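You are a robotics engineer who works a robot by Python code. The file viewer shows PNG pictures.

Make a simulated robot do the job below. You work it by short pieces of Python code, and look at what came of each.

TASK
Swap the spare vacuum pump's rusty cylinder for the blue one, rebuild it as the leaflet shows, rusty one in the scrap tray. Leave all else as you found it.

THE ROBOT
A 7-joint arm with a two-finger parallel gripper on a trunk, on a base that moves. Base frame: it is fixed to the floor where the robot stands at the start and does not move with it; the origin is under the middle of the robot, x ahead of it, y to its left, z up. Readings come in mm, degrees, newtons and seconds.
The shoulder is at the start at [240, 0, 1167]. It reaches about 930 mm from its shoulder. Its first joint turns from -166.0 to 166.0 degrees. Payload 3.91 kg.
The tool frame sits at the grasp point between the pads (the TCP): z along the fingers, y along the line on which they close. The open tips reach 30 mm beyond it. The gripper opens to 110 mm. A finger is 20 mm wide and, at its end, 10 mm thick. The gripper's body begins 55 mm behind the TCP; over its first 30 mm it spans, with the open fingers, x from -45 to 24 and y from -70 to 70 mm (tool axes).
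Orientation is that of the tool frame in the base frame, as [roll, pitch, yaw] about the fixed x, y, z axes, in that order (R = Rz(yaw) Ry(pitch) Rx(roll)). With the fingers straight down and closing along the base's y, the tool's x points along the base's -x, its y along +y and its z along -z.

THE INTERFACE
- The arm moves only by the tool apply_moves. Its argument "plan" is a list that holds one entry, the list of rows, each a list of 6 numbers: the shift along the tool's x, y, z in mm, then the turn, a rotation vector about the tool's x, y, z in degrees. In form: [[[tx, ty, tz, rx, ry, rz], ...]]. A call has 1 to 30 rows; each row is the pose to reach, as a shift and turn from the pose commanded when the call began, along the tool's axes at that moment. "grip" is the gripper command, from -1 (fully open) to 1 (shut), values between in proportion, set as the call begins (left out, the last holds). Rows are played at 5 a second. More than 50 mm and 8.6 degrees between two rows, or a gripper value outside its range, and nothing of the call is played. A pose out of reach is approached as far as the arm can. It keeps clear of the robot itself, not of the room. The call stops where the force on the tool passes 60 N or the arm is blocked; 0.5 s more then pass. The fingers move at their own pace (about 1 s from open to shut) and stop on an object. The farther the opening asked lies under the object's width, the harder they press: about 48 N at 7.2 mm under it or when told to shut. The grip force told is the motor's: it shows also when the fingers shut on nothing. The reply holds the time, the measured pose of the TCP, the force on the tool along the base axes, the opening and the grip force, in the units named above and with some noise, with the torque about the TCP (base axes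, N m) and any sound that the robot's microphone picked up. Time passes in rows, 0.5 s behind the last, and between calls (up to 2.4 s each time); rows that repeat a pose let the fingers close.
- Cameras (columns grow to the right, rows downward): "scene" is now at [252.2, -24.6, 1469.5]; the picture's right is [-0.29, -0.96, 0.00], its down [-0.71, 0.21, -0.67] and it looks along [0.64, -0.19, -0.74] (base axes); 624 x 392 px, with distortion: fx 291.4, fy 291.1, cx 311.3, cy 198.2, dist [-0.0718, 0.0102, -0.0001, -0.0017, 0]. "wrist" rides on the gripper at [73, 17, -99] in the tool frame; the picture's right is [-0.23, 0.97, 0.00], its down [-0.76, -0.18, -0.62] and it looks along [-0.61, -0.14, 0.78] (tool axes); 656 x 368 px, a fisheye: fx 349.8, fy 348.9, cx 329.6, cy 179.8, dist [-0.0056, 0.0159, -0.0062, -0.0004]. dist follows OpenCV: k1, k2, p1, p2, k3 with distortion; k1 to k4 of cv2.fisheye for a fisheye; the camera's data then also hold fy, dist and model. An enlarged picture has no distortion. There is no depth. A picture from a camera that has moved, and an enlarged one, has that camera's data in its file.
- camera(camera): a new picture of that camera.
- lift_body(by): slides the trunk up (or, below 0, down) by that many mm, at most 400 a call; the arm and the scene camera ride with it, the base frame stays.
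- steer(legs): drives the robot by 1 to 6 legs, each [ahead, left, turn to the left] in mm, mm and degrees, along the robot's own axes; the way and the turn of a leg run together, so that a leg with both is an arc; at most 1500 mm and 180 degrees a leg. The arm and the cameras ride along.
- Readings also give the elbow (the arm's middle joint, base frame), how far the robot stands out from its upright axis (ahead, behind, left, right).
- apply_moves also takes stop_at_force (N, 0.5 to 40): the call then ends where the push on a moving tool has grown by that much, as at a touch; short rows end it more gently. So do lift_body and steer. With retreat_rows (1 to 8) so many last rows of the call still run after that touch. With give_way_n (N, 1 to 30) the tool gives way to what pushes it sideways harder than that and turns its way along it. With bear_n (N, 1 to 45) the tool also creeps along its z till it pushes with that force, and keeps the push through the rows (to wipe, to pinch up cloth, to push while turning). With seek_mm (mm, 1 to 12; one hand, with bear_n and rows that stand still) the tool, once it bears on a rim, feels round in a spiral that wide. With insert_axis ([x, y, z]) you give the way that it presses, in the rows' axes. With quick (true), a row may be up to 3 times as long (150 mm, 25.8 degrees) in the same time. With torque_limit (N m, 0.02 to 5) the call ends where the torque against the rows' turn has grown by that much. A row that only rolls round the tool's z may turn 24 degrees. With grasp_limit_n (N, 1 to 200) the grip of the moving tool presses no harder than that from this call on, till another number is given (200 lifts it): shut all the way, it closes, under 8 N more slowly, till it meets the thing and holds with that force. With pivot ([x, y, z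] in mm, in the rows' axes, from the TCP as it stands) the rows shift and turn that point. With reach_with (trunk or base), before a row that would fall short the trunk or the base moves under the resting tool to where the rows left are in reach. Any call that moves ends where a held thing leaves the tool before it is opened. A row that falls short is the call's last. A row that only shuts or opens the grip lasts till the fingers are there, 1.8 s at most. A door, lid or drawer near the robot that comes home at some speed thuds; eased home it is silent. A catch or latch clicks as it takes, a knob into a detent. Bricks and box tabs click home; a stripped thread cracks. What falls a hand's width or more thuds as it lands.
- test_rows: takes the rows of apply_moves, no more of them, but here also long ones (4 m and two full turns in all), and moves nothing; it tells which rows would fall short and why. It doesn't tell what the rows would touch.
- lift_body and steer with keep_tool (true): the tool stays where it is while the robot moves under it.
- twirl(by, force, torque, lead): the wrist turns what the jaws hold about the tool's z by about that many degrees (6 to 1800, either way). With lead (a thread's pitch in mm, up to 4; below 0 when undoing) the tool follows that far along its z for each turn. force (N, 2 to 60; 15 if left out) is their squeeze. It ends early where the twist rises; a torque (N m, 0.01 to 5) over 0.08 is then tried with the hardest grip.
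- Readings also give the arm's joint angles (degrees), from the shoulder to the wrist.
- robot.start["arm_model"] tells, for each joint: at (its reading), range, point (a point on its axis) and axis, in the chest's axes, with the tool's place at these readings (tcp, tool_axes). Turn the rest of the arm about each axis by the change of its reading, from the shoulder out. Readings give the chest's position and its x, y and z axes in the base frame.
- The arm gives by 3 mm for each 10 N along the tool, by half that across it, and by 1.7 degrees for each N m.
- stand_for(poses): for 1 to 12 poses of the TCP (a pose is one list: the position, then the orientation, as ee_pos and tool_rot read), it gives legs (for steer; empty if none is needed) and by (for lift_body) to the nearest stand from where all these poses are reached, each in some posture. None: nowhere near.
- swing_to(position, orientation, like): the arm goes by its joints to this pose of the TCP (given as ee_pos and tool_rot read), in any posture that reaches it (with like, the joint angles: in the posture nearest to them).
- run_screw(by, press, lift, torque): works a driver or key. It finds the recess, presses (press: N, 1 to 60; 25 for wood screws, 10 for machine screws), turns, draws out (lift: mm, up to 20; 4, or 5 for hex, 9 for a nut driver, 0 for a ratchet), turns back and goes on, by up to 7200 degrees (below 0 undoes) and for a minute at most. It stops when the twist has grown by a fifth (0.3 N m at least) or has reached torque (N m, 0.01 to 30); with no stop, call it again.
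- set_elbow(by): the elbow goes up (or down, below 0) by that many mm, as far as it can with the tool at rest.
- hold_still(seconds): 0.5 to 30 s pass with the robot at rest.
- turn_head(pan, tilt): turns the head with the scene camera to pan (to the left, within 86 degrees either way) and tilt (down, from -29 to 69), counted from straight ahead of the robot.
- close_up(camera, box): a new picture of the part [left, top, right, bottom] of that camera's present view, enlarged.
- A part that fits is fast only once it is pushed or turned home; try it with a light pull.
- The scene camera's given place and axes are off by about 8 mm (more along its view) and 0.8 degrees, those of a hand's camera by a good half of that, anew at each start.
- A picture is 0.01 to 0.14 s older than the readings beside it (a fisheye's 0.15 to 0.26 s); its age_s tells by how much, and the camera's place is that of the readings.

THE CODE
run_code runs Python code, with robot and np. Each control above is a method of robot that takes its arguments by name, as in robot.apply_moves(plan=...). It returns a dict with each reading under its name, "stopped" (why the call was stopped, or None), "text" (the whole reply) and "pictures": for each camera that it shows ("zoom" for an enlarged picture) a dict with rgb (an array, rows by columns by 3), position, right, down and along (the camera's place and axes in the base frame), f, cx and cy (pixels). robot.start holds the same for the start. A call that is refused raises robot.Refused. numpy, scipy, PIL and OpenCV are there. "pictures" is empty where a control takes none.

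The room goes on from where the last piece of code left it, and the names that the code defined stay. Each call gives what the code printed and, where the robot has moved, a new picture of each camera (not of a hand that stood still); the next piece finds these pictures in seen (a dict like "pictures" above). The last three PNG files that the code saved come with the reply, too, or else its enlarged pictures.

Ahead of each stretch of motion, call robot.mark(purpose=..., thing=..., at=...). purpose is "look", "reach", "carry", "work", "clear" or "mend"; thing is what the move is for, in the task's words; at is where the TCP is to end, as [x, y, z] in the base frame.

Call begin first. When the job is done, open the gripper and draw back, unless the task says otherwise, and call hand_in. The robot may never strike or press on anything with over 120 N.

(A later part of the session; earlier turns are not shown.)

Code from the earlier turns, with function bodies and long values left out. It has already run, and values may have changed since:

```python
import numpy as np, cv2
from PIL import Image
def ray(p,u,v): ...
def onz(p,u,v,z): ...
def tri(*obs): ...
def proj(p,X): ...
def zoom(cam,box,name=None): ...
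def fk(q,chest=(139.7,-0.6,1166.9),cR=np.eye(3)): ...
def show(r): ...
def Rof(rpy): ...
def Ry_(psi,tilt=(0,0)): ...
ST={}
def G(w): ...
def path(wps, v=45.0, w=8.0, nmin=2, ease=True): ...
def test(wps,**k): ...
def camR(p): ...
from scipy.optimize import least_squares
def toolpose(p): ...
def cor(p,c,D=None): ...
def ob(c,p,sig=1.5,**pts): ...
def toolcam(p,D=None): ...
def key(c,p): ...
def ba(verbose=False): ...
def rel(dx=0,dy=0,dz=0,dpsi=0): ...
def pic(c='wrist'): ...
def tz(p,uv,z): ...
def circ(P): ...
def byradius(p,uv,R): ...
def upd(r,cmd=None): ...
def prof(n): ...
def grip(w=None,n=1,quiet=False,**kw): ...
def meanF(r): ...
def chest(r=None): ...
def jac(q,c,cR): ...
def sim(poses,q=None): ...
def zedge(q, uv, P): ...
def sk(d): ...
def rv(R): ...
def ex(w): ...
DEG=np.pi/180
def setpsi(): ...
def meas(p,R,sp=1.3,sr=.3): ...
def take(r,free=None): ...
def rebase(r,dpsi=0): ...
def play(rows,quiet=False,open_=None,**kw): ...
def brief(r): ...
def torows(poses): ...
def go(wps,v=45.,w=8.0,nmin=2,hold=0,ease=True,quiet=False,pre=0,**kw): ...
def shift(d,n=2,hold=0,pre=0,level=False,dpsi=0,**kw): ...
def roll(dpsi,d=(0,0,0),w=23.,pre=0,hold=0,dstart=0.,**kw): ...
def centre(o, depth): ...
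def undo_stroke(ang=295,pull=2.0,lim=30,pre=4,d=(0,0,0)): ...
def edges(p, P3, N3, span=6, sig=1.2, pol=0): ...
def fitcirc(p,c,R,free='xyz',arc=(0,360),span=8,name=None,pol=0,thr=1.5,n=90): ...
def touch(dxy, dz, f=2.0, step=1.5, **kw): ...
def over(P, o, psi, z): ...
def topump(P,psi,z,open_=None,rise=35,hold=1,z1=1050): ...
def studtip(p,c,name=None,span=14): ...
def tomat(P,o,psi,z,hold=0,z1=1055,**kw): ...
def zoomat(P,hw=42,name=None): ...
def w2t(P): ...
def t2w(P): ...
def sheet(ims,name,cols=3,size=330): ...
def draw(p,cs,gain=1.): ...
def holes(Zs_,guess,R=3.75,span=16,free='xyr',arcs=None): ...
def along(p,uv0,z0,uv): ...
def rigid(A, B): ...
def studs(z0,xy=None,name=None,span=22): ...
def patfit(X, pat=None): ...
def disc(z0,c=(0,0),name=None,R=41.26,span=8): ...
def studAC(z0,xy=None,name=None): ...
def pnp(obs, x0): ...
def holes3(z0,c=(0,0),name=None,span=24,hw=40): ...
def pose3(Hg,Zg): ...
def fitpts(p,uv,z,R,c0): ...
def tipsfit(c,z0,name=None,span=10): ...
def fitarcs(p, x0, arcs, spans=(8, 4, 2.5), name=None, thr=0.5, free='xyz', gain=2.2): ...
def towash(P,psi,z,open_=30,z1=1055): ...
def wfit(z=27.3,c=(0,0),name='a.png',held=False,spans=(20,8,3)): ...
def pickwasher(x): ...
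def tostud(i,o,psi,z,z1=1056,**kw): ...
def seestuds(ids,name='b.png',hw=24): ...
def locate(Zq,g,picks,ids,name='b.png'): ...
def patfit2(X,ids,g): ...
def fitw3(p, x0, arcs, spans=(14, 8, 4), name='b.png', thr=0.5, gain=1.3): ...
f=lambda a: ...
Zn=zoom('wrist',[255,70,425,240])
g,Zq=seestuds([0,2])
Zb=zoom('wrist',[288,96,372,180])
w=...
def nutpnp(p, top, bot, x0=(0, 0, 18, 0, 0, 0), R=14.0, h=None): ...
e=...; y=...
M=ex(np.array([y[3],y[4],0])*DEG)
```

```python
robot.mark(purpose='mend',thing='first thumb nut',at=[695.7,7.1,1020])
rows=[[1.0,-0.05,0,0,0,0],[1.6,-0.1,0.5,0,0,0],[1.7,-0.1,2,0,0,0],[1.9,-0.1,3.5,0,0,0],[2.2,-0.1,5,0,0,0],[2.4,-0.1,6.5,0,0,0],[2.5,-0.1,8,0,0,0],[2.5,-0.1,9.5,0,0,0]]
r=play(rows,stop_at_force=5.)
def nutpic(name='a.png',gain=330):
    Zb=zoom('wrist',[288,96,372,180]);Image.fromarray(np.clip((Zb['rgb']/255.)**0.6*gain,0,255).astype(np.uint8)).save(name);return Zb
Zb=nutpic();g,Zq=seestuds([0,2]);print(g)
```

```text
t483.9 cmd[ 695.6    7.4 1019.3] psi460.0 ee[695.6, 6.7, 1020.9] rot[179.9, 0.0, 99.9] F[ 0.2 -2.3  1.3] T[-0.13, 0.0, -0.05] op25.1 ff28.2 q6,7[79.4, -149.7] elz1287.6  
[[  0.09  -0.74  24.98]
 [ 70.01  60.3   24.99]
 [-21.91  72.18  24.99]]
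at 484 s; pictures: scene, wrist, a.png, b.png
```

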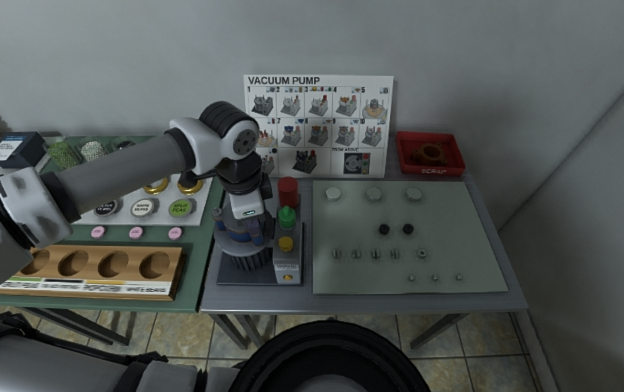

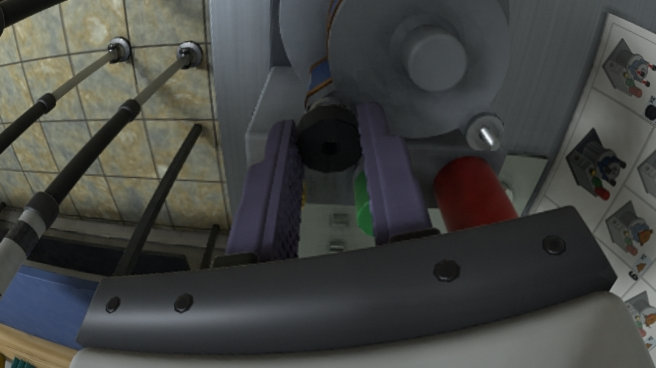

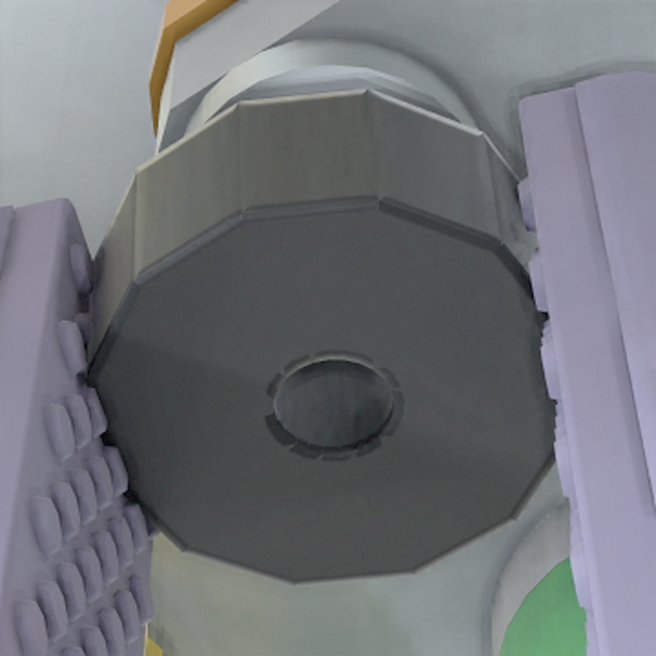

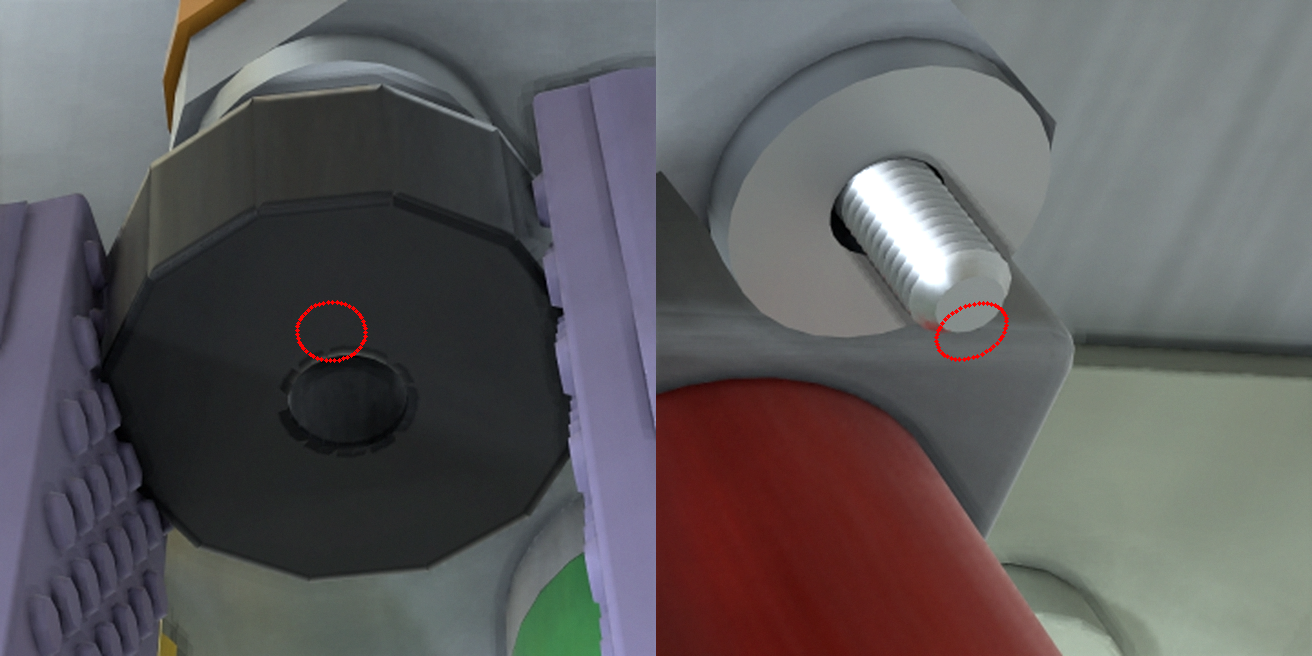

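```python
for z in (25,26,27,28):
    b=fitcirc(Zq[1],tz(Zq[1],[(313,303)],z)[0],2.0,free='xy',span=4,arc=(0,356),thr=.3)[0];d=b[:3]-g[2]
    w0=fitpts(Zq[0],[(225,112),(255,86),(300,65),(345,62),(400,72),(440,91),(470,118)],z+12.45,10,g[0])
    print(z,'A from C',g[0]+d,'washer A',w0)
```

```text
25 A from C [ 2.13 -0.98 24.99] washer A [ 0.9   0.24 37.45 10.  ]
26 A from C [ 1.36 -0.54 25.99] washer A [ 0.44  0.14 38.45 10.  ]
27 A from C [ 0.59 -0.09 26.99] washer A [-0.02  0.04 39.45 10.  ]
28 A from C [-0.18  0.36 27.99] washer A [-0.47 -0.06 40.45 10.  ]
at 484 s; pictures: none, as the robot has not moved
```

```python
rows=[[0,0,0,0,0,0],[0,0,0,0,0,0],[0,0,0,0,0,0]]
r=play(rows,open_=35)
Zb=nutpic()
```

```text
t485.8 cmd[ 695.2    7.6 1020.2] psi460.0 ee[694.6, 7.8, 1022.2] rot[179.9, 0.0, 99.9] F[ 0.18 -0.44  0.35] T[-0.02, 0.0, 0.04] op35.2 ff0.1 q6,7[79.5, -149.6] elz1281.0
at 486 s; pictures: scene, wrist, a.png
```

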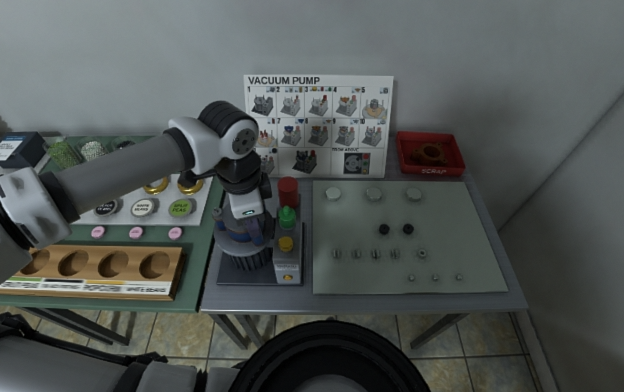

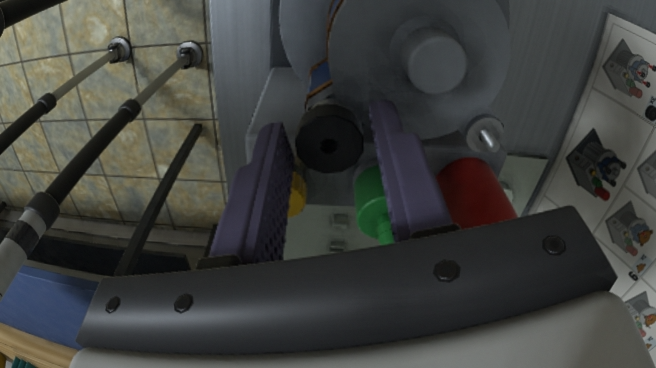

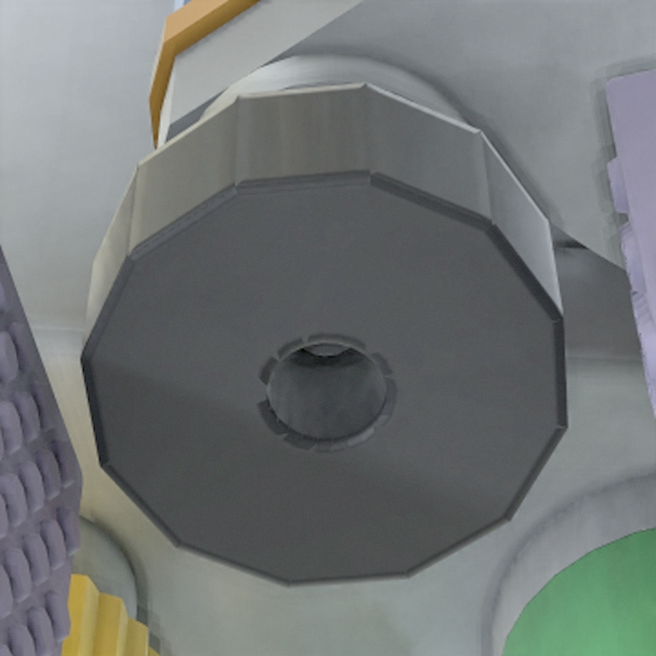

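```python
y,e=nutpnp(Zb,[(-1,131,255),(0,235,183),(1,371,172),(2,494,221),(3,563,318),(4,567,428),(-2,82,357),(-3,101,466),(8,177,546),(7,289,586),(6,408,578),(5,511,520)],[(-1,138,164),(0,238,96),(1,366,83),(2,481,130),(3,549,221)]);print(y,e)
g,Zq=seestuds([0,2]);print(g)
```

```text
[-0.22 -0.2  19.21  0.57 -0.54 -7.43 10.77] 1.1041993148116966
[[ -0.19  -0.45  25.89]
 [ 69.73  60.58  25.89]
 [-22.19  72.47  25.9 ]]
at 486 s; pictures: b.png
```

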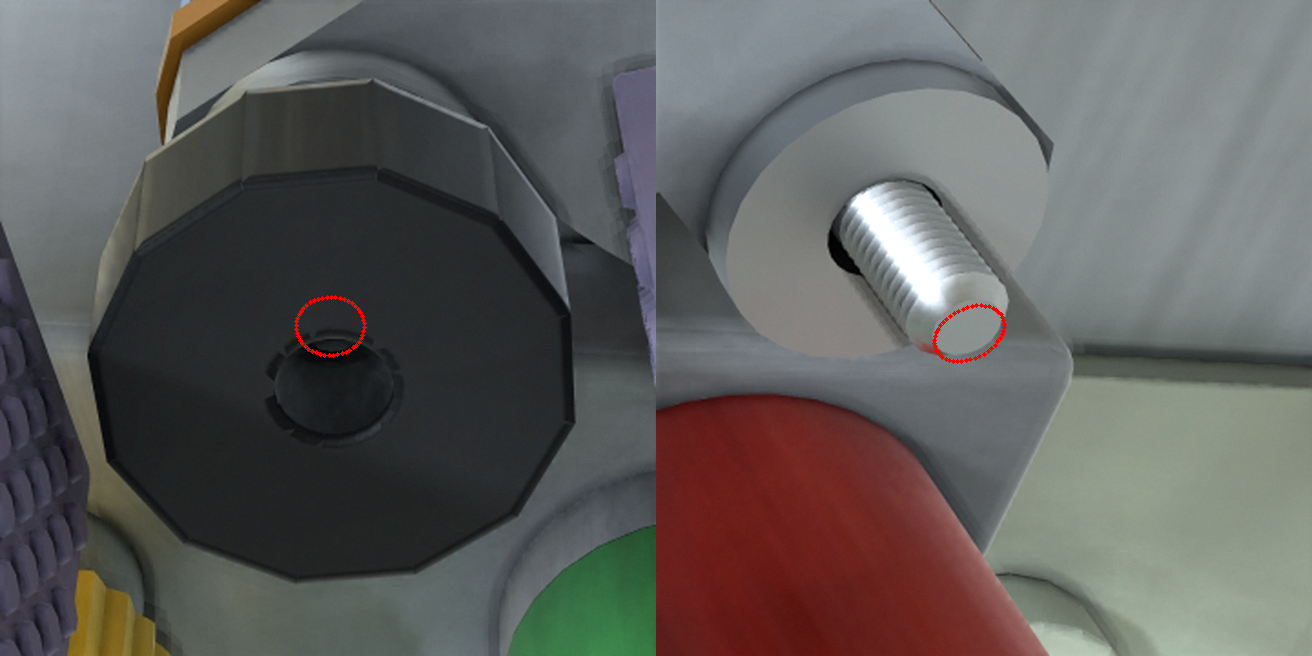

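```python
def do_stroke(ang=295,press=1.0,lim=30,pre=4,d=(0,0,0),w=23.,tl=0.25,hold=0):
    n=int(np.ceil(ang/w+2));t=prof(n);lead=ang/360;dl=np.array(d,float)
    rows=[[*dl,0,0,0]]*pre+[[*(dl+[0,0,press*min(1,4*a)+lead*a]),0.,0.,ang*a] for a in t]
    return play(rows+[rows[-1]]*hold,grip=1.0,grasp_limit_n=lim,torque_limit=tl)
robot.mark(purpose='work',thing='first thumb nut',at=[695,7.5,1015.5])
r=do_stroke(295,press=1.0,d=(-0.1,-0.1,1.0))
Zb=nutpic()
```

```text
t489.9 cmd[ 695.1    7.5 1017.4] psi165.0 ee[696.1, 8.2, 1019.6] rot[180.0, 0.1, 165.0] F[-0.7  1.   4.3] T[-0.02, 0.01, 0.01] op25.1 ff27.3 q6,7[97.0, 141.7] elz1180.3
at 490 s; pictures: scene, wrist, a.png
```

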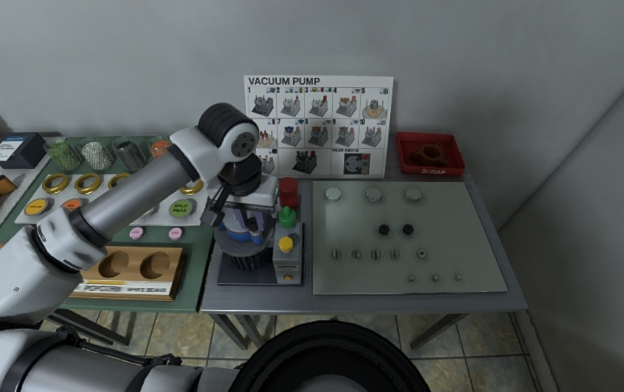

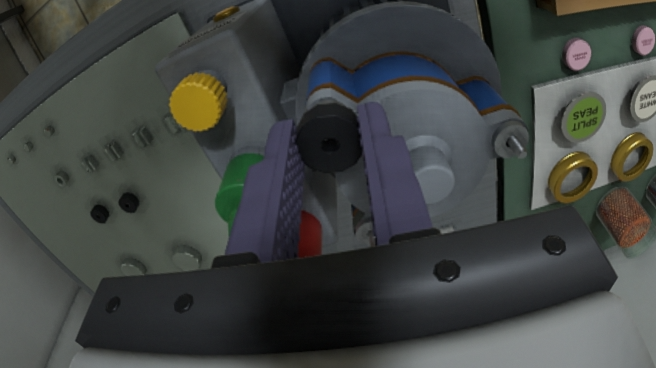

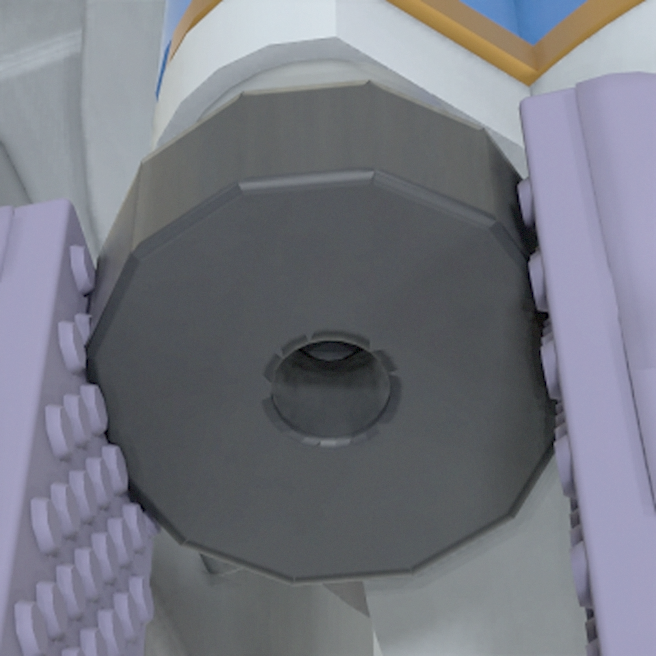

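```python
def nutfit(p,x0=(0,0,18.5,-7.5),spans=(22,10,4),name=None,R=14.0,h=10.77,far=(3,4,5,6,7,8),near=(-2,-1,0,1,2),thr=.6,tilt=False):
    x=np.array([*x0[:4],0,0],float);q=toolcam(p);o=q['position']
    E_=[(k,0.) for k in far]+[(k,h) for k in near];t=np.linspace(.15,.85,7)
    Mx=lambda y:ex(np.array([y[4],y[5],0])*DEG)
    def seg(y,k,dz):
        a0,a1=(y[3]+30*k)*DEG,(y[3]+30*k+30)*DEG;A=R*np.array([np.cos(a0),np.sin(a0),0]);B=R*np.array([np.cos(a1),np.sin(a1),0]);am=(a0+a1)/2
        return y[:3]+(A+np.outer(t,B-A)+[0,0,dz])@Mx(y).T,np.tile([np.cos(am),np.sin(am),0],(len(t),1))
    nf=6 if tilt else 4
    for sp in spans:
        D=[];K=[];DZ=[]
        for k,dz in E_:
            P,N=seg(x,k,dz);E,s=edges(p,P,N,sp)
            for e in E[s>thr]: D.append(ray(q,*e)[1]);K.append(k);DZ.append(dz)
        D=np.array(D);K=np.array(K);DZ=np.array(DZ)
        def res(v):
            y=x.copy();y[:nf]=v;M=Mx(y);ol=M.T@(o-y[:3]);Dl=D@M;P=ol+Dl*((DZ-ol[2])/Dl[:,2])[:,None];am=(y[3]+30*K+15)*DEG
            return P[:,0]*np.cos(am)+P[:,1]*np.sin(am)-R*np.cos(15*DEG)
        so=least_squares(res,x[:nf],loss='cauchy',f_scale=.08);x[:nf]=so.x
    if name:
        im=np.clip((p['rgb']/255.)**0.6*330,0,255).astype(np.uint8).copy()
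        for k,dz in E_:
            for u in proj(q,seg(x,k,dz)[0]): cv2.circle(im,tuple(int(round(k)) for k in u),1,(255,0,0),-1)
        Image.fromarray(im).save(name)
    return x[:nf],round(float(np.median(np.abs(res(x[:nf])))),3),len(D)
def nutbest(p,name='a.png',x0=(0,0,18.5),ths=(-7.5,0,7.5,15),**kw):
    C=[nutfit(p,(*x0[:3],th),**kw) for th in ths];b=min(C,key=lambda c:c[1]/(c[2]/70.)**2)
    return nutfit(p,b[0],name=name,**{**kw,'spans':(6,3)})
print('before release',nutbest(Zb,name=None,far=(4,5,6,7),near=(-1,0,1)))
r=roll(300,pre=3,open_=36,hold=1)
Zb=nutpic();print(nutbest(Zb))
```

```text
before release (array([-0.74, -0.09, 20.09, -7.81]), 0.018, 49)
t495.8 cmd[ 695.2    7.5 1017.6] psi465.0 ee[695.9, 6.8, 1018.9] rot[-179.9, -0.1, 105.1] F[-0.7 -0.3 -0.4] T[0.0, 0.01, 0.02] op35.9 ff0.1 q6,7[76.0, -154.1] elz1302.8  
(array([-0.01, -0.37, 19.57, -7.38]), 0.041, 73)
at 496 s; pictures: scene, wrist, a.png
```

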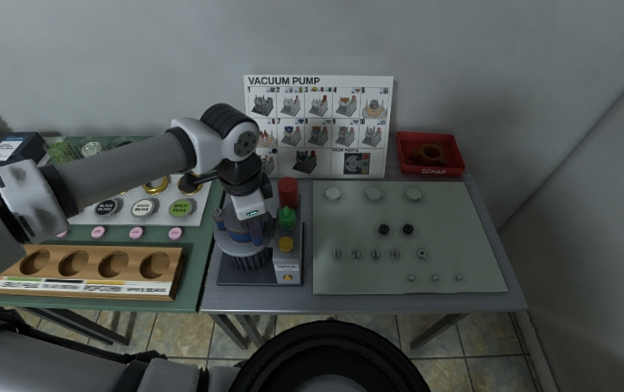

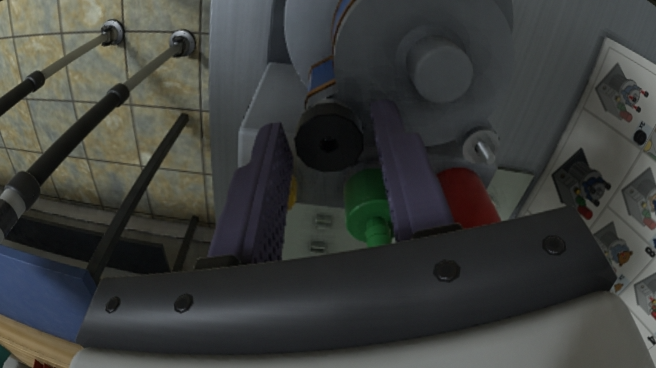

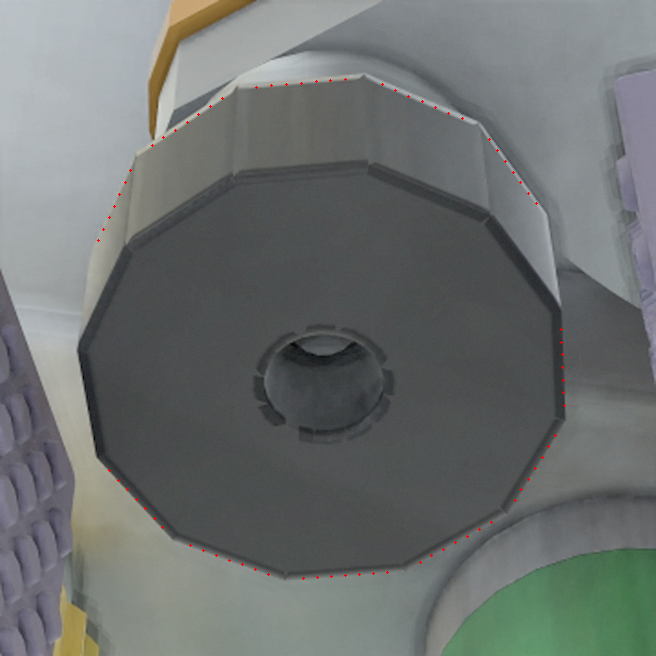

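```python
def cyc(x,press=0.5,back=True,**kw):
    d=np.clip([x[0]*.5,x[1]*.5,(x[2]-19.0)*.6],-1,1)
    r=do_stroke(300,press=press,d=d,**kw)
    if r['stopped']: return r,None
    if back:
        r=roll(300,pre=3,open_=36,hold=1,d=(0,0,press*.6));Zb=nutpic();x=nutbest(Zb);print('   nut',x);return r,x[0]
    return r,x
x=np.array([0,-.37,19.57]);ims=[]
for k in range(2):
    r,x=cyc(x)
    if x is None: break
    ims.append(np.array(Image.open('a.png')))
sheet(ims,'a.png',cols=2,size=656)
```

```text
t500.8 cmd[ 695.     7.5 1016. ] psi165.0 ee[694.0, 7.7, 1018.0] rot[179.8, 0.3, 164.9] F[2.4 2.2 1.5] T[0.0, 0.02, 0.03] op26.7 ff26.1 q6,7[97.9, 141.7] elz1169.3  
t505.9 cmd[ 694.9    7.5 1016.3] psi465.0 ee[694.6, 7.4, 1017.2] rot[-179.8, -0.1, 105.3] F[ 0.5  0.1 -0.2] T[0.0, 0.03, 0.0] op35.6 ff0.1 q6,7[76.5, -154.4] elz1296.8  
   nut (array([-0.47,  0.17, 17.18, -7.6 ]), 0.042, 72)
t510.2 cmd[ 695.1    7.3 1016. ] psi165.0 ee[694.7, 7.4, 1017.4] rot[179.8, 0.1, 165.1] F[0.9 2.3 0.5] T[-0.04, 0.0, 0.04] op26.4 ff26.6 q6,7[97.9, 141.4] elz1168.7  
t515.2 cmd[ 695.1    7.3 1016.4] psi465.0 ee[695.2, 6.2, 1017.1] rot[-180.0, 0.0, 105.1] F[ 0.7 -0.5  0.6] T[0.0, -0.01, 0.0] op35.6 ff0.1 q6,7[77.5, -154.6] elz1290.5  
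   nut (array([ 0.72,  0.4 , 17.37, 22.86]), 0.022, 60)
at 515 s; pictures: scene, wrist, a.png
```

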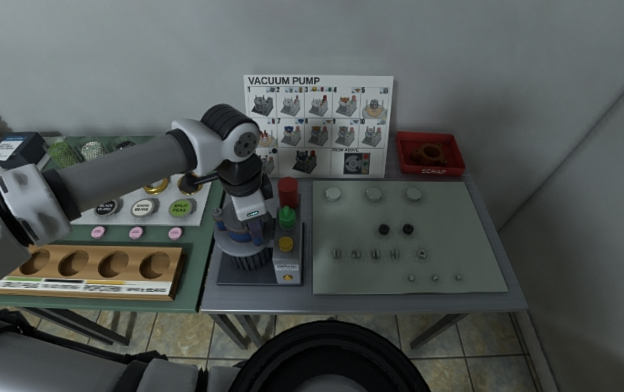

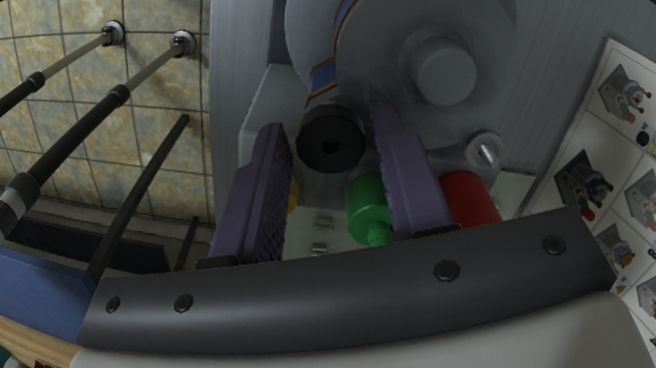

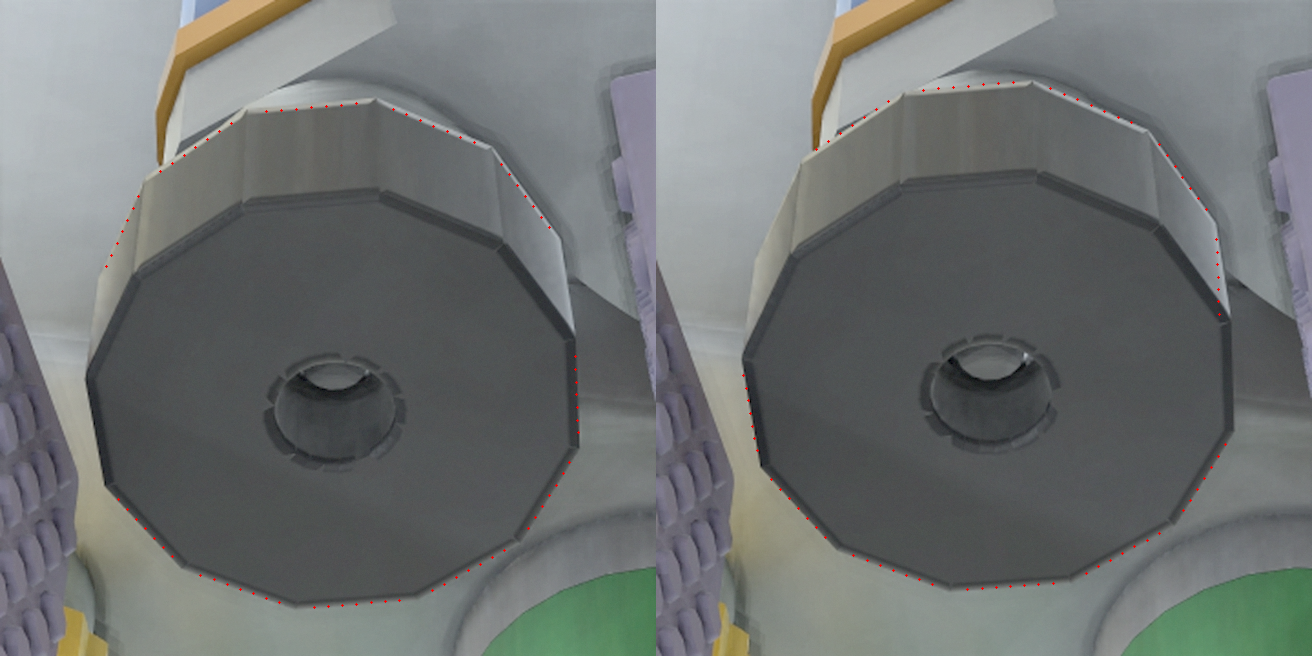

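```python
x=np.array([0.5,0.3,18.2])
r,x=cyc(x,w=20.)
```

```text
t520.5 cmd[ 695.1    7.6 1015.8] psi165.0 ee[694.4, 8.4, 1017.4] rot[179.9, 0.0, 165.0] F[ 0.2  0.  -0.8] T[-0.02, -0.01, 0.04] op24.8 ff26.0 q6,7[98.1, 141.5] elz1168.4  
t525.2 cmd[ 695.1    7.6 1016.3] psi465.0 ee[695.9, 7.3, 1018.5] rot[-179.9, -0.2, 105.1] F[-0.9  0.3 -0.3] T[0.0, -0.01, -0.02] op36.4 ff0.1 q6,7[78.0, -154.9] elz1289.5  
   nut (array([ 1.17,  0.03, 18.8 , 21.48]), 0.014, 64)
at 525 s; pictures: scene, wrist, a.png
```

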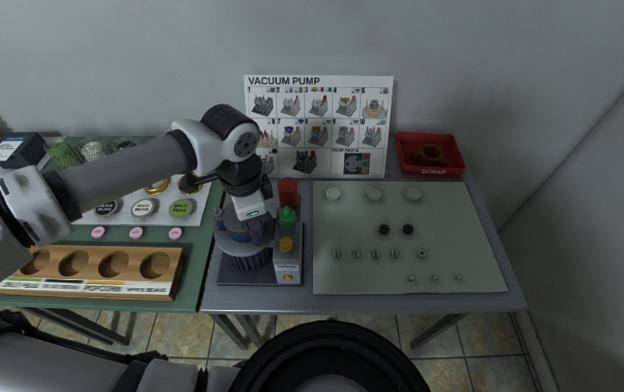

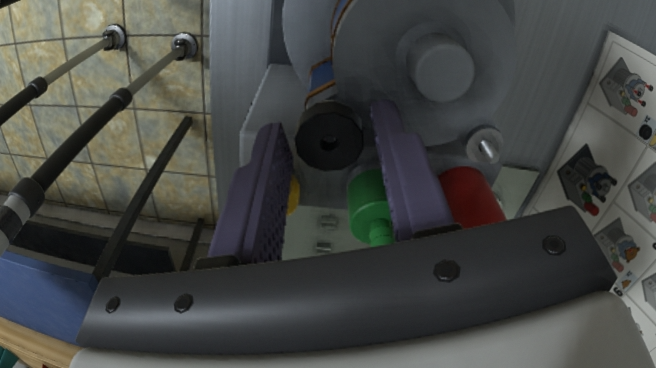

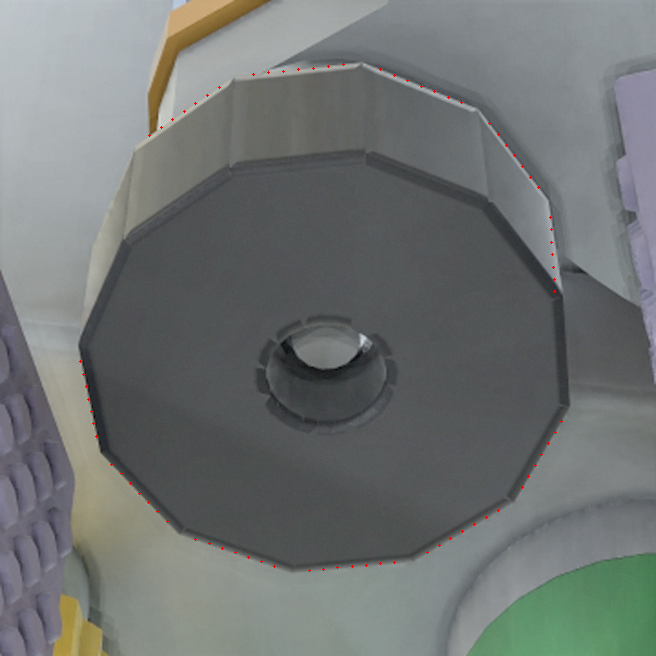

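```python
def slow_stroke(angs,d=(0,0,0),pre=4,lim=30,tl=0.25,press=0.4):
    dl=np.array(d,float);A=np.cumsum(angs)
    rows=[[*dl,0,0,0]]*pre+[[*(dl+[0,0,press*min(1,a/40)+a/360]),0.,0.,a] for a in A]
    p0=ST['psi'];r=play(rows,grip=1.0,grasp_limit_n=lim,torque_limit=tl);print('  turned',p0-ST['psi'],r['text'][-400:] if r['stopped'] else '');return r
r=slow_stroke([8,15,18,18,16,14,11,9]+[7]*18,d=(0.6,0,0.3))
Zb=nutpic()
```

```text
t532.4 cmd[ 694.9    8.2 1015.1] psi230.0 ee[695.3, 8.4, 1017.2] rot[-179.9, 0.1, -129.9] F[-0.4 -0.6 -0.6] T[-0.06, 0.0, 0.08] op26.9 ff26.7 q6,7[94.5, 77.0] elz1188.5  
  turned 235.00043631983257
at 532 s; pictures: scene, wrist, a.png
```

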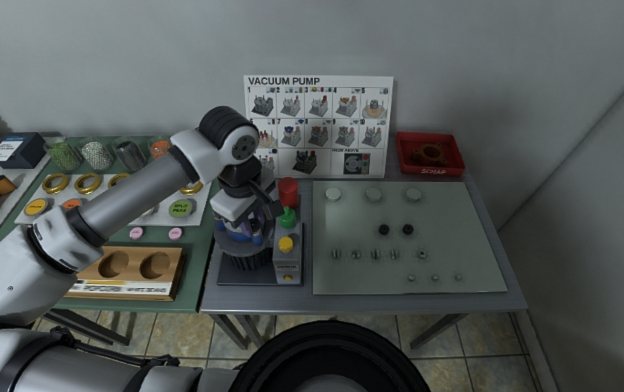

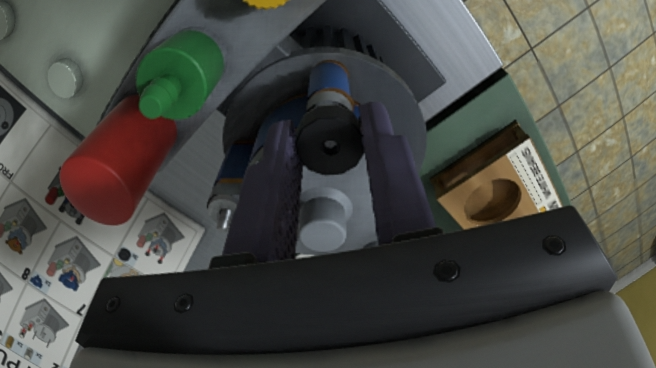

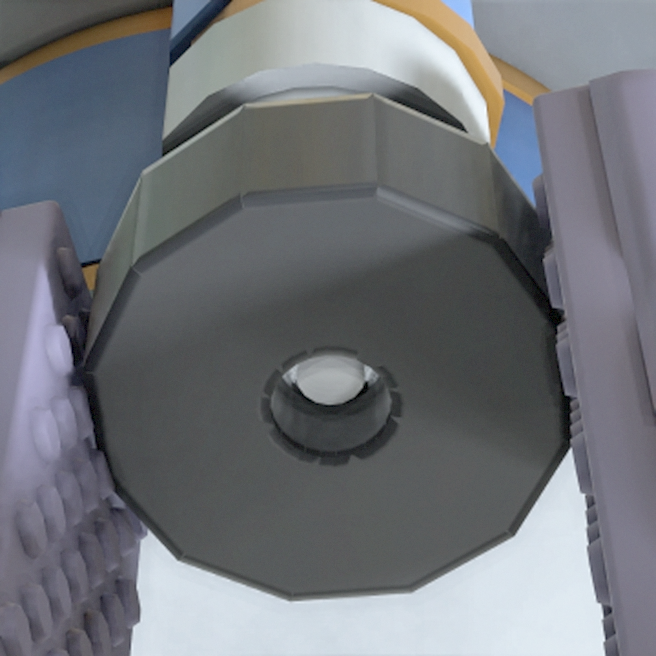

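```python
r=slow_stroke([4]+[5]*15,pre=0,tl=0.25,press=0.3)
Zb=nutpic()
```

```text
t537.2 cmd[ 694.9    8.2 1014.6] psi156.7 ee[695.0, 6.8, 1015.6] rot[-179.8, 0.1, 156.7] F[-0.8 -0.2  0.5] T[0.0, -0.04, -0.26] op25.2 ff27.9 q6,7[97.7, 150.0] elz1168.6 | STOP: stopped in row 16: the torque grew by the amount asked; the commanded pose is now the meas 
  turned 73.3333325270406  tool's z of: [20.0, -320.0]
trunk travel left (down, up): [-685.0, -2.0]
robot x, y, heading: [122.0, -28.4, -11.7]
stands out: [605.0, 340.0, 428.0, 340.0]
chest position: [259.1, -54.8, 1170.6]
chest axes: [[0.9792, -0.2031, 0.0], [0.2031, 0.9792, 0.0], [0.0, 0.0, 1.0]]
head pan, tilt: [4.1, 52.0]
stopped in row 16: the torque grew by the amount asked; the commanded pose is now the measured one
at 537 s; pictures: scene, wrist, a.png
```

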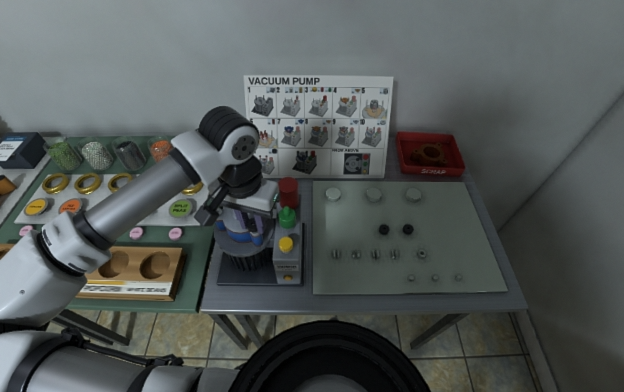

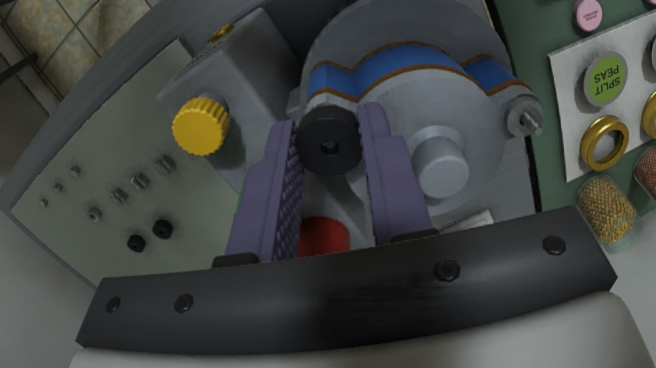

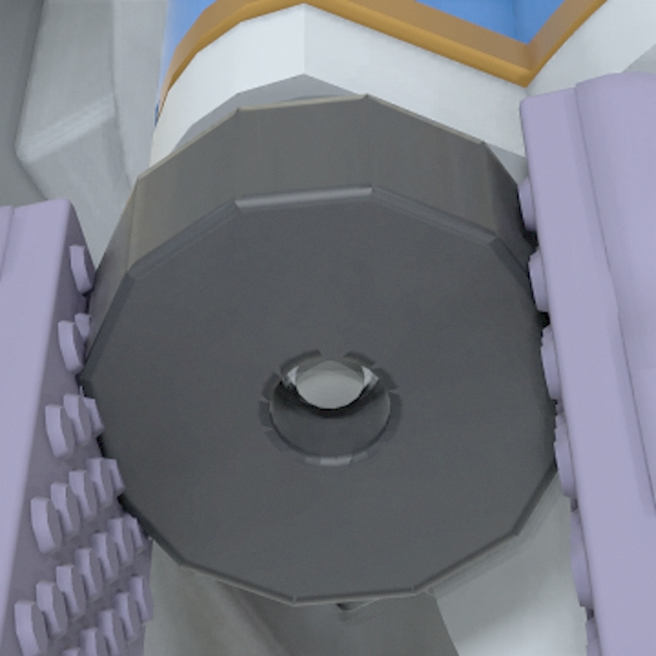

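```python
r=play([[0,0,0,0,0,1.5],[0,0,0,0,0,3],[0,0,0,0,0,3],[0,0,0,0,0,3]])
print(r['text'])
Zb=nutpic()
```

```text
t538.1 cmd[ 694.9    8.2 1014.6] psi153.7 ee[695.1, 6.7, 1015.6] rot[180.0, 0.0, 154.9] F[-1.32 -0.34 -2.6 ] T[0.0, -0.05, 0.37] op25.2 ff28.1 q6,7[97.8, 151.7] elz1168.6  
time: 538.1
ee_pos: [695.1, 6.7, 1015.6]
tool_rot: [180.0, 0.0, 154.9]
wrist_force: [-1.1, -0.4, -3.3]
mean force: [-1.32, -0.34, -2.6]
wrist_torque: [0.0, -0.05, 0.37]
opening: 25.2
finger_force: 28.1
joint angles: [-91.6, 88.7, 80.4, 133.0, 84.4, 97.8, 151.7]
elbow: [456.1, 272.9, 1168.6]
joints allow a turn about the tool's z of: [20.0, -320.0]
trunk travel left (down, up): [-685.0, -2.0]
robot x, y, heading: [122.0, -28.5, -11.7]
stands out: [606.0, 340.0, 428.0, 340.0]
chest position: [259.5, -54.9, 1170.5]
chest axes: [[0.9792, -0.2031, -0.0005], [0.2031, 0.9792, -0.0001], [0.0005, 0.0, 1.0]]
head pan, tilt: [4.1, 52.0]
at 538 s; pictures: scene, wrist, a.png
```

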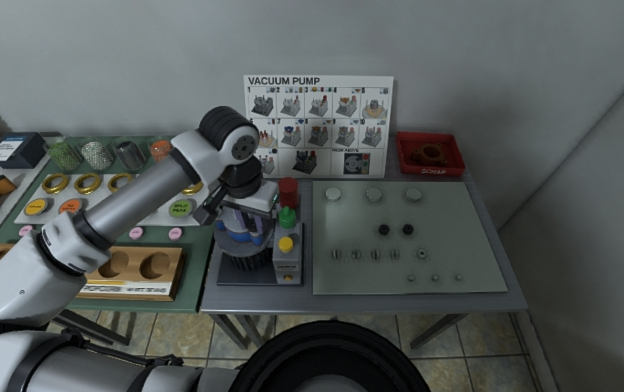

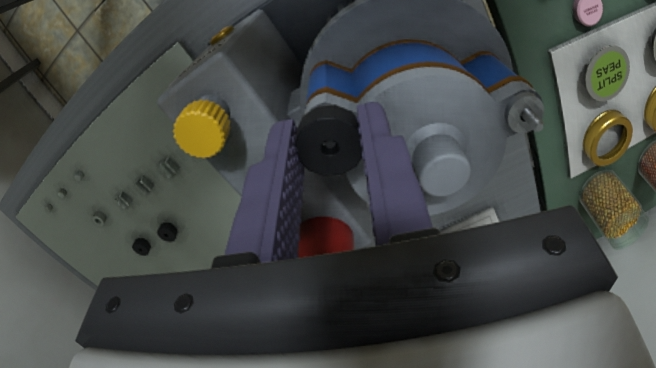

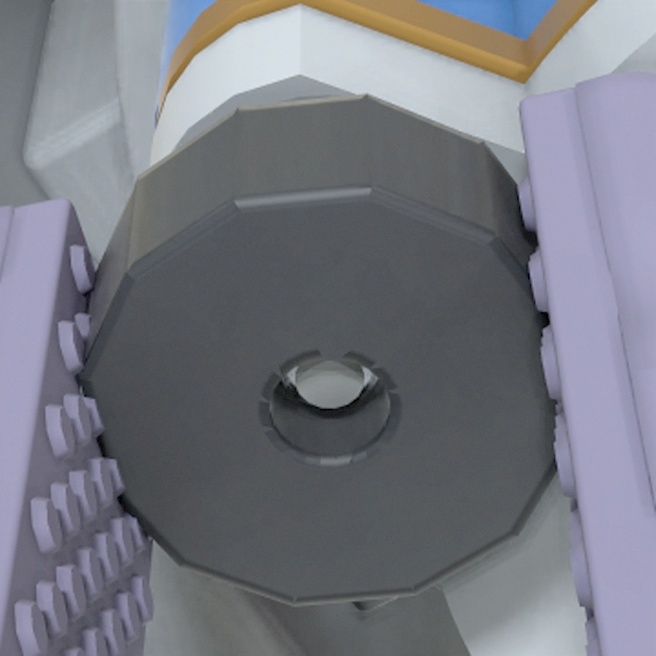

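```python
Zl=zoom('scene',[240,70,400,182],'a.png');Zl2=zoom('scene',[285,143,395,180],'b.png')
```

```text
at 538 s; pictures: a.png, b.png
```

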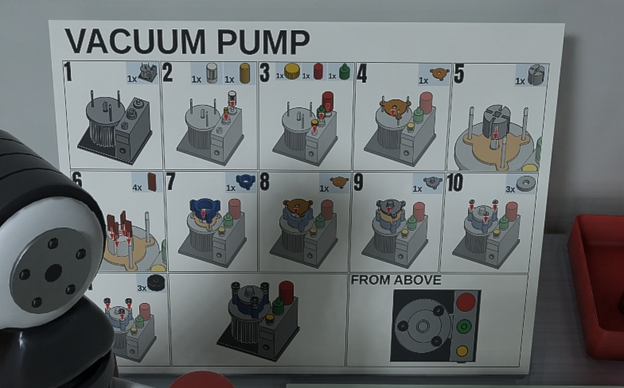

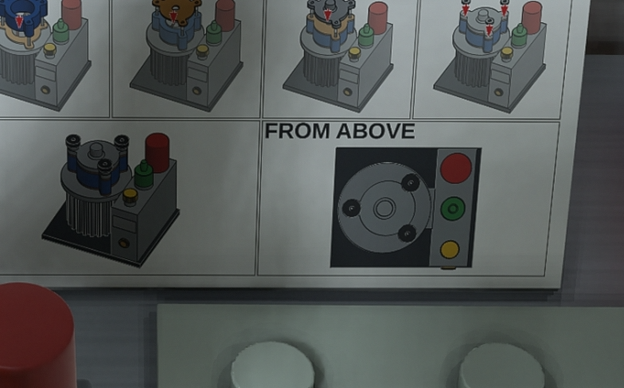

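```python
r=play([[0,0,0.2,0,0,2],[0,0,0.4,0,0,4],[0,0,0.4,0,0,5],[0,0,0.4,0,0,5],[0,0,0.4,0,0,5]])
Zb=nutpic()
```

```text
t539.2 cmd[ 694.9    8.2 1014.2] psi148.7 ee[695.1, 6.7, 1015.6] rot[-179.9, -0.1, 149.7] F[-1.21 -0.17 -0.64] T[0.07, -0.14, 0.3] op25.2 ff28.5 q6,7[98.1, 156.9] elz1170.7
at 539 s; pictures: scene, wrist, a.png
```

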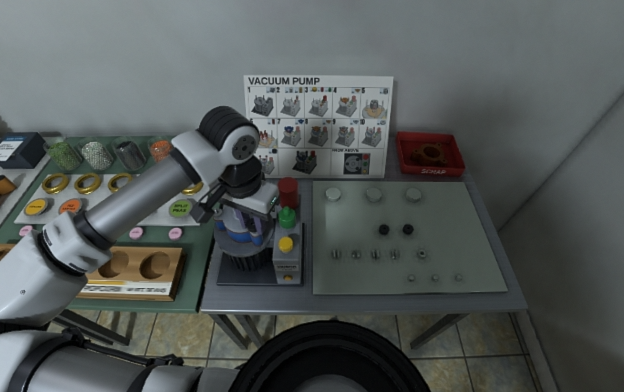

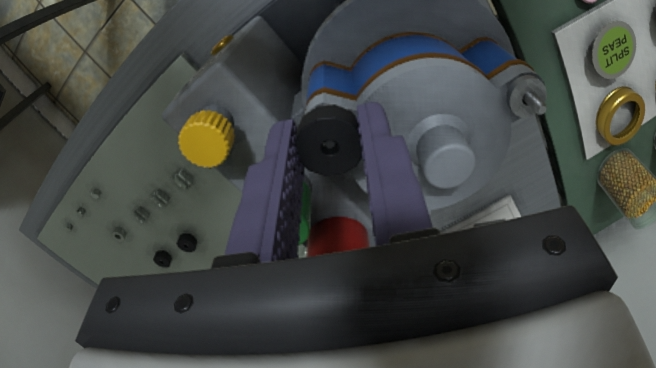

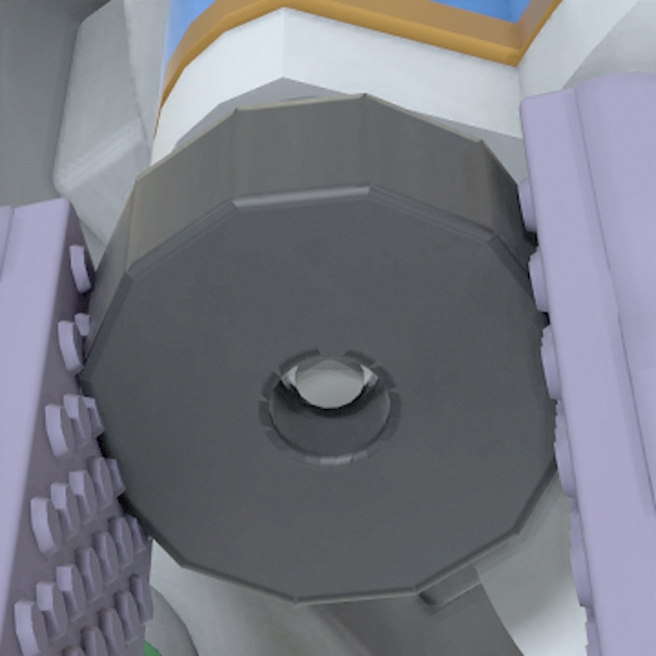

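```python
r=play([[0,0,0.1,0,0,3],[0,0,0.1,0,0,6],[0,0,0.1,0,0,9],[0,0,0.1,0,0,12]],torque_limit=0.2)
print([l for l in r['text'].split('\n') if 'sound' in l or 'joints allow' in l])
Zb=nutpic()
```

```text
t541.3 cmd[ 694.9    8.2 1014.1] psi138.8 ee[695.0, 6.7, 1015.6] rot[-179.8, -0.1, 138.8] F[-0.3  0.1  0.7] T[-0.01, 0.1, -0.17] op25.2 ff28.4 q6,7[98.4, 167.8] elz1165.9 | STOP: stopped in row 4: the torque grew by the amount asked; the commanded pose is now the measu 
["joints allow a turn about the tool's z of: [0.0, -330.0]"]
at 541 s; pictures: scene, wrist, a.png
```

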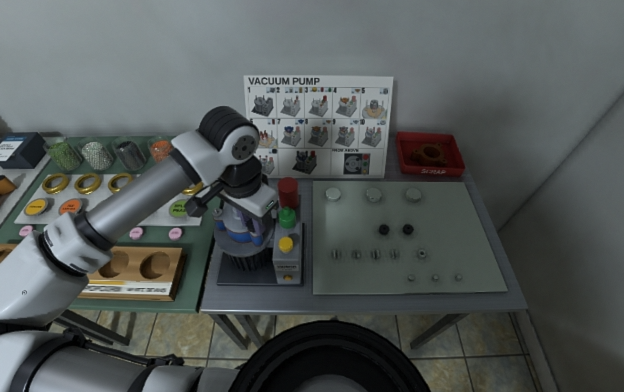

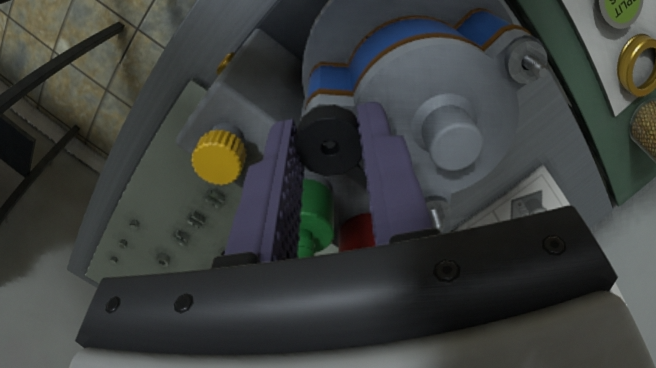

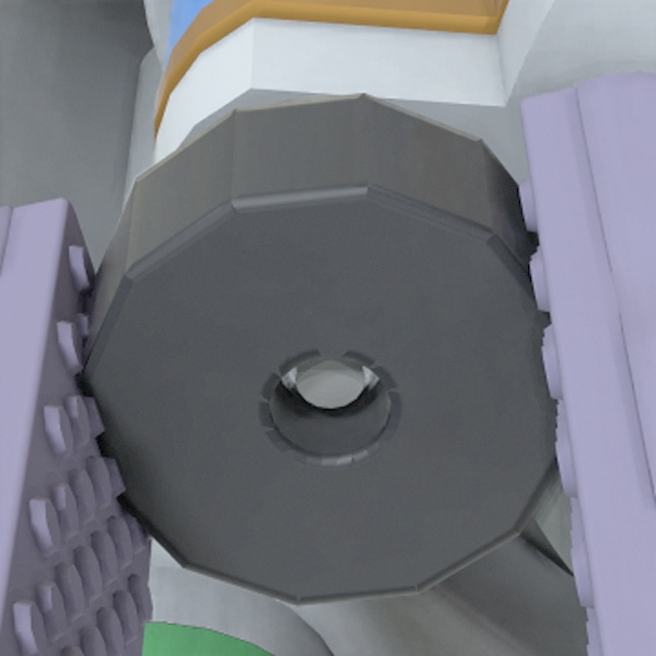

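```python
print(np.degrees(rv(ST['cR'].T@Ry_(ST['psi']))))
```

```text
[ 0.   -0.01 -0.  ]
at 541 s; pictures: none, as the robot has not moved
```

```python
def goz(wps,v=45.,w=18.,hold=0,pre=0,**kw):
    poses,psi=path(wps,v,w,2,True);rows=[];ps=ST['psi'];p0,R0,psi0=ST['cp'].copy(),ST['cR'].copy(),ST['psi']
    for p,R in poses:
        y=np.degrees(np.arctan2(R[1,0],R[0,0]));ps=y+360*round((ps-y)/360)
        rows.append([*(R0.T@(np.array(p)-p0)),0.,0.,-(ps-psi0)])
    rows=[[0.]*6]*pre+rows+[rows[-1]]*hold;assert len(rows)<=30,len(rows)
    return play(rows,**kw)
def tonut(P,psi,z=842.4,pre=3):
    c=ST['cp'];p0=ST['psi'];f=lambda a:p0+(psi-p0)*a;T=(P[0],P[1],z,psi)
    return goz([(c[0],c[1],c[2]+20,p0),(c[0],c[1]-10,1057,f(.1)),(c[0]+(T[0]-c[0])*.45,-150,1057,f(.5)),(T[0],T[1]+25,950,f(.88)),(T[0],T[1],T[2]+30,psi),T],hold=2,pre=pre,open_=41)
robot.mark(purpose='reach',thing='second thumb nut',at=[757.2,-315,842.4])
r=tonut((757.2,-315.0),368)
Zb=nutpic(gain=400);print(nutbest(Zb,name='b.png'))
```

```text
Traceback (most recent call last):
  File "code178", line 12, in <module>
    r=tonut((757.2,-315.0),368)
  File "code178", line 10, in tonut
    return goz([(c[0],c[1],c[2]+20,p0),(c[0],c[1]-10,1057,f(.1)),(c[0]+(T[0]-c[0])*.45,-150,1057,f(.5)),(T[0],T[1]+25,950,f(.88)),(T[0],T[1],T[2]+30,psi),T],hold=2,pre=pre,open_=41)
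  File "code178", line 7, in goz
    return play(rows,**kw)
  File "code42", line 27, in play
    r=robot.apply_moves(plan=[rows],**kw);A=np.array(rows);p0,R0=ST['cp'].copy(),ST['cR'].copy();last=A[-1]
Refused: row 5 steps farther than a row can; nothing moved
at 541 s; pictures: scene, wrist
```

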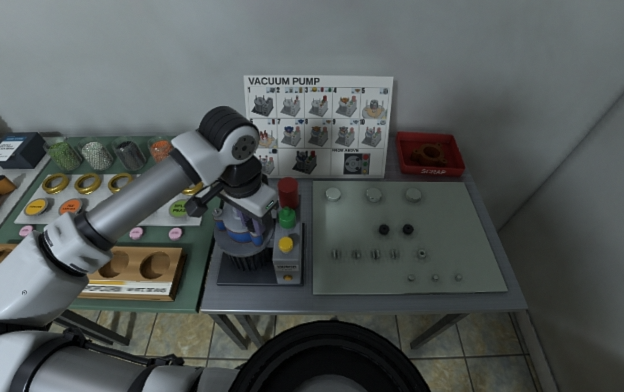

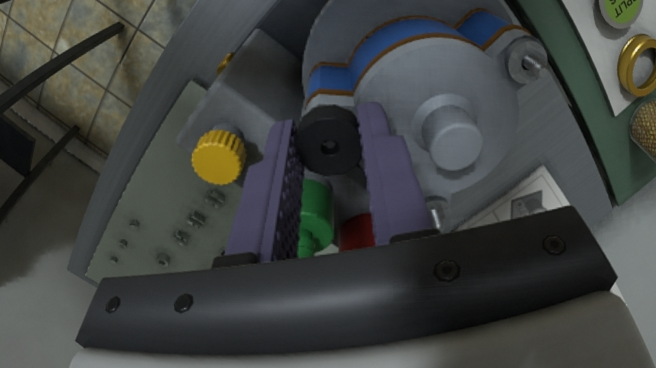

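```python
def tonut(P,psi,z=842.4,pre=3):
    c=ST['cp'];p0=ST['psi'];f=lambda a:p0+(psi-p0)*a;T=(P[0],P[1],z,psi)
    return go([(c[0],c[1],c[2]+20,p0),(c[0],c[1]-10,1057,f(.08)),(c[0]+(T[0]-c[0])*.45,-150,1057,f(.48)),(T[0],T[1]+25,950,f(.86)),(T[0],T[1],T[2]+30,psi),T],hold=2,pre=pre,open_=41,w=8.3)
r=tonut((757.2,-315.0),308)
Zb=nutpic(gain=400);print(nutbest(Zb,name='b.png'))
```

```text
t547.7 cmd[ 758.2 -314.9  844.8] psi308.2 ee[758.8, -315.8, 845.7] rot[179.7, -0.1, -51.9] F[ 0.12  0.04 -0.08] T[0.02, 0.0, 0.03] op41.2 ff0.0 q6,7[67.0, -35.0] elz1191.0  
(array([-1.59,  1.46, 22.52,  7.25]), 0.017, 77)
at 548 s; pictures: scene, wrist, a.png, b.png
```

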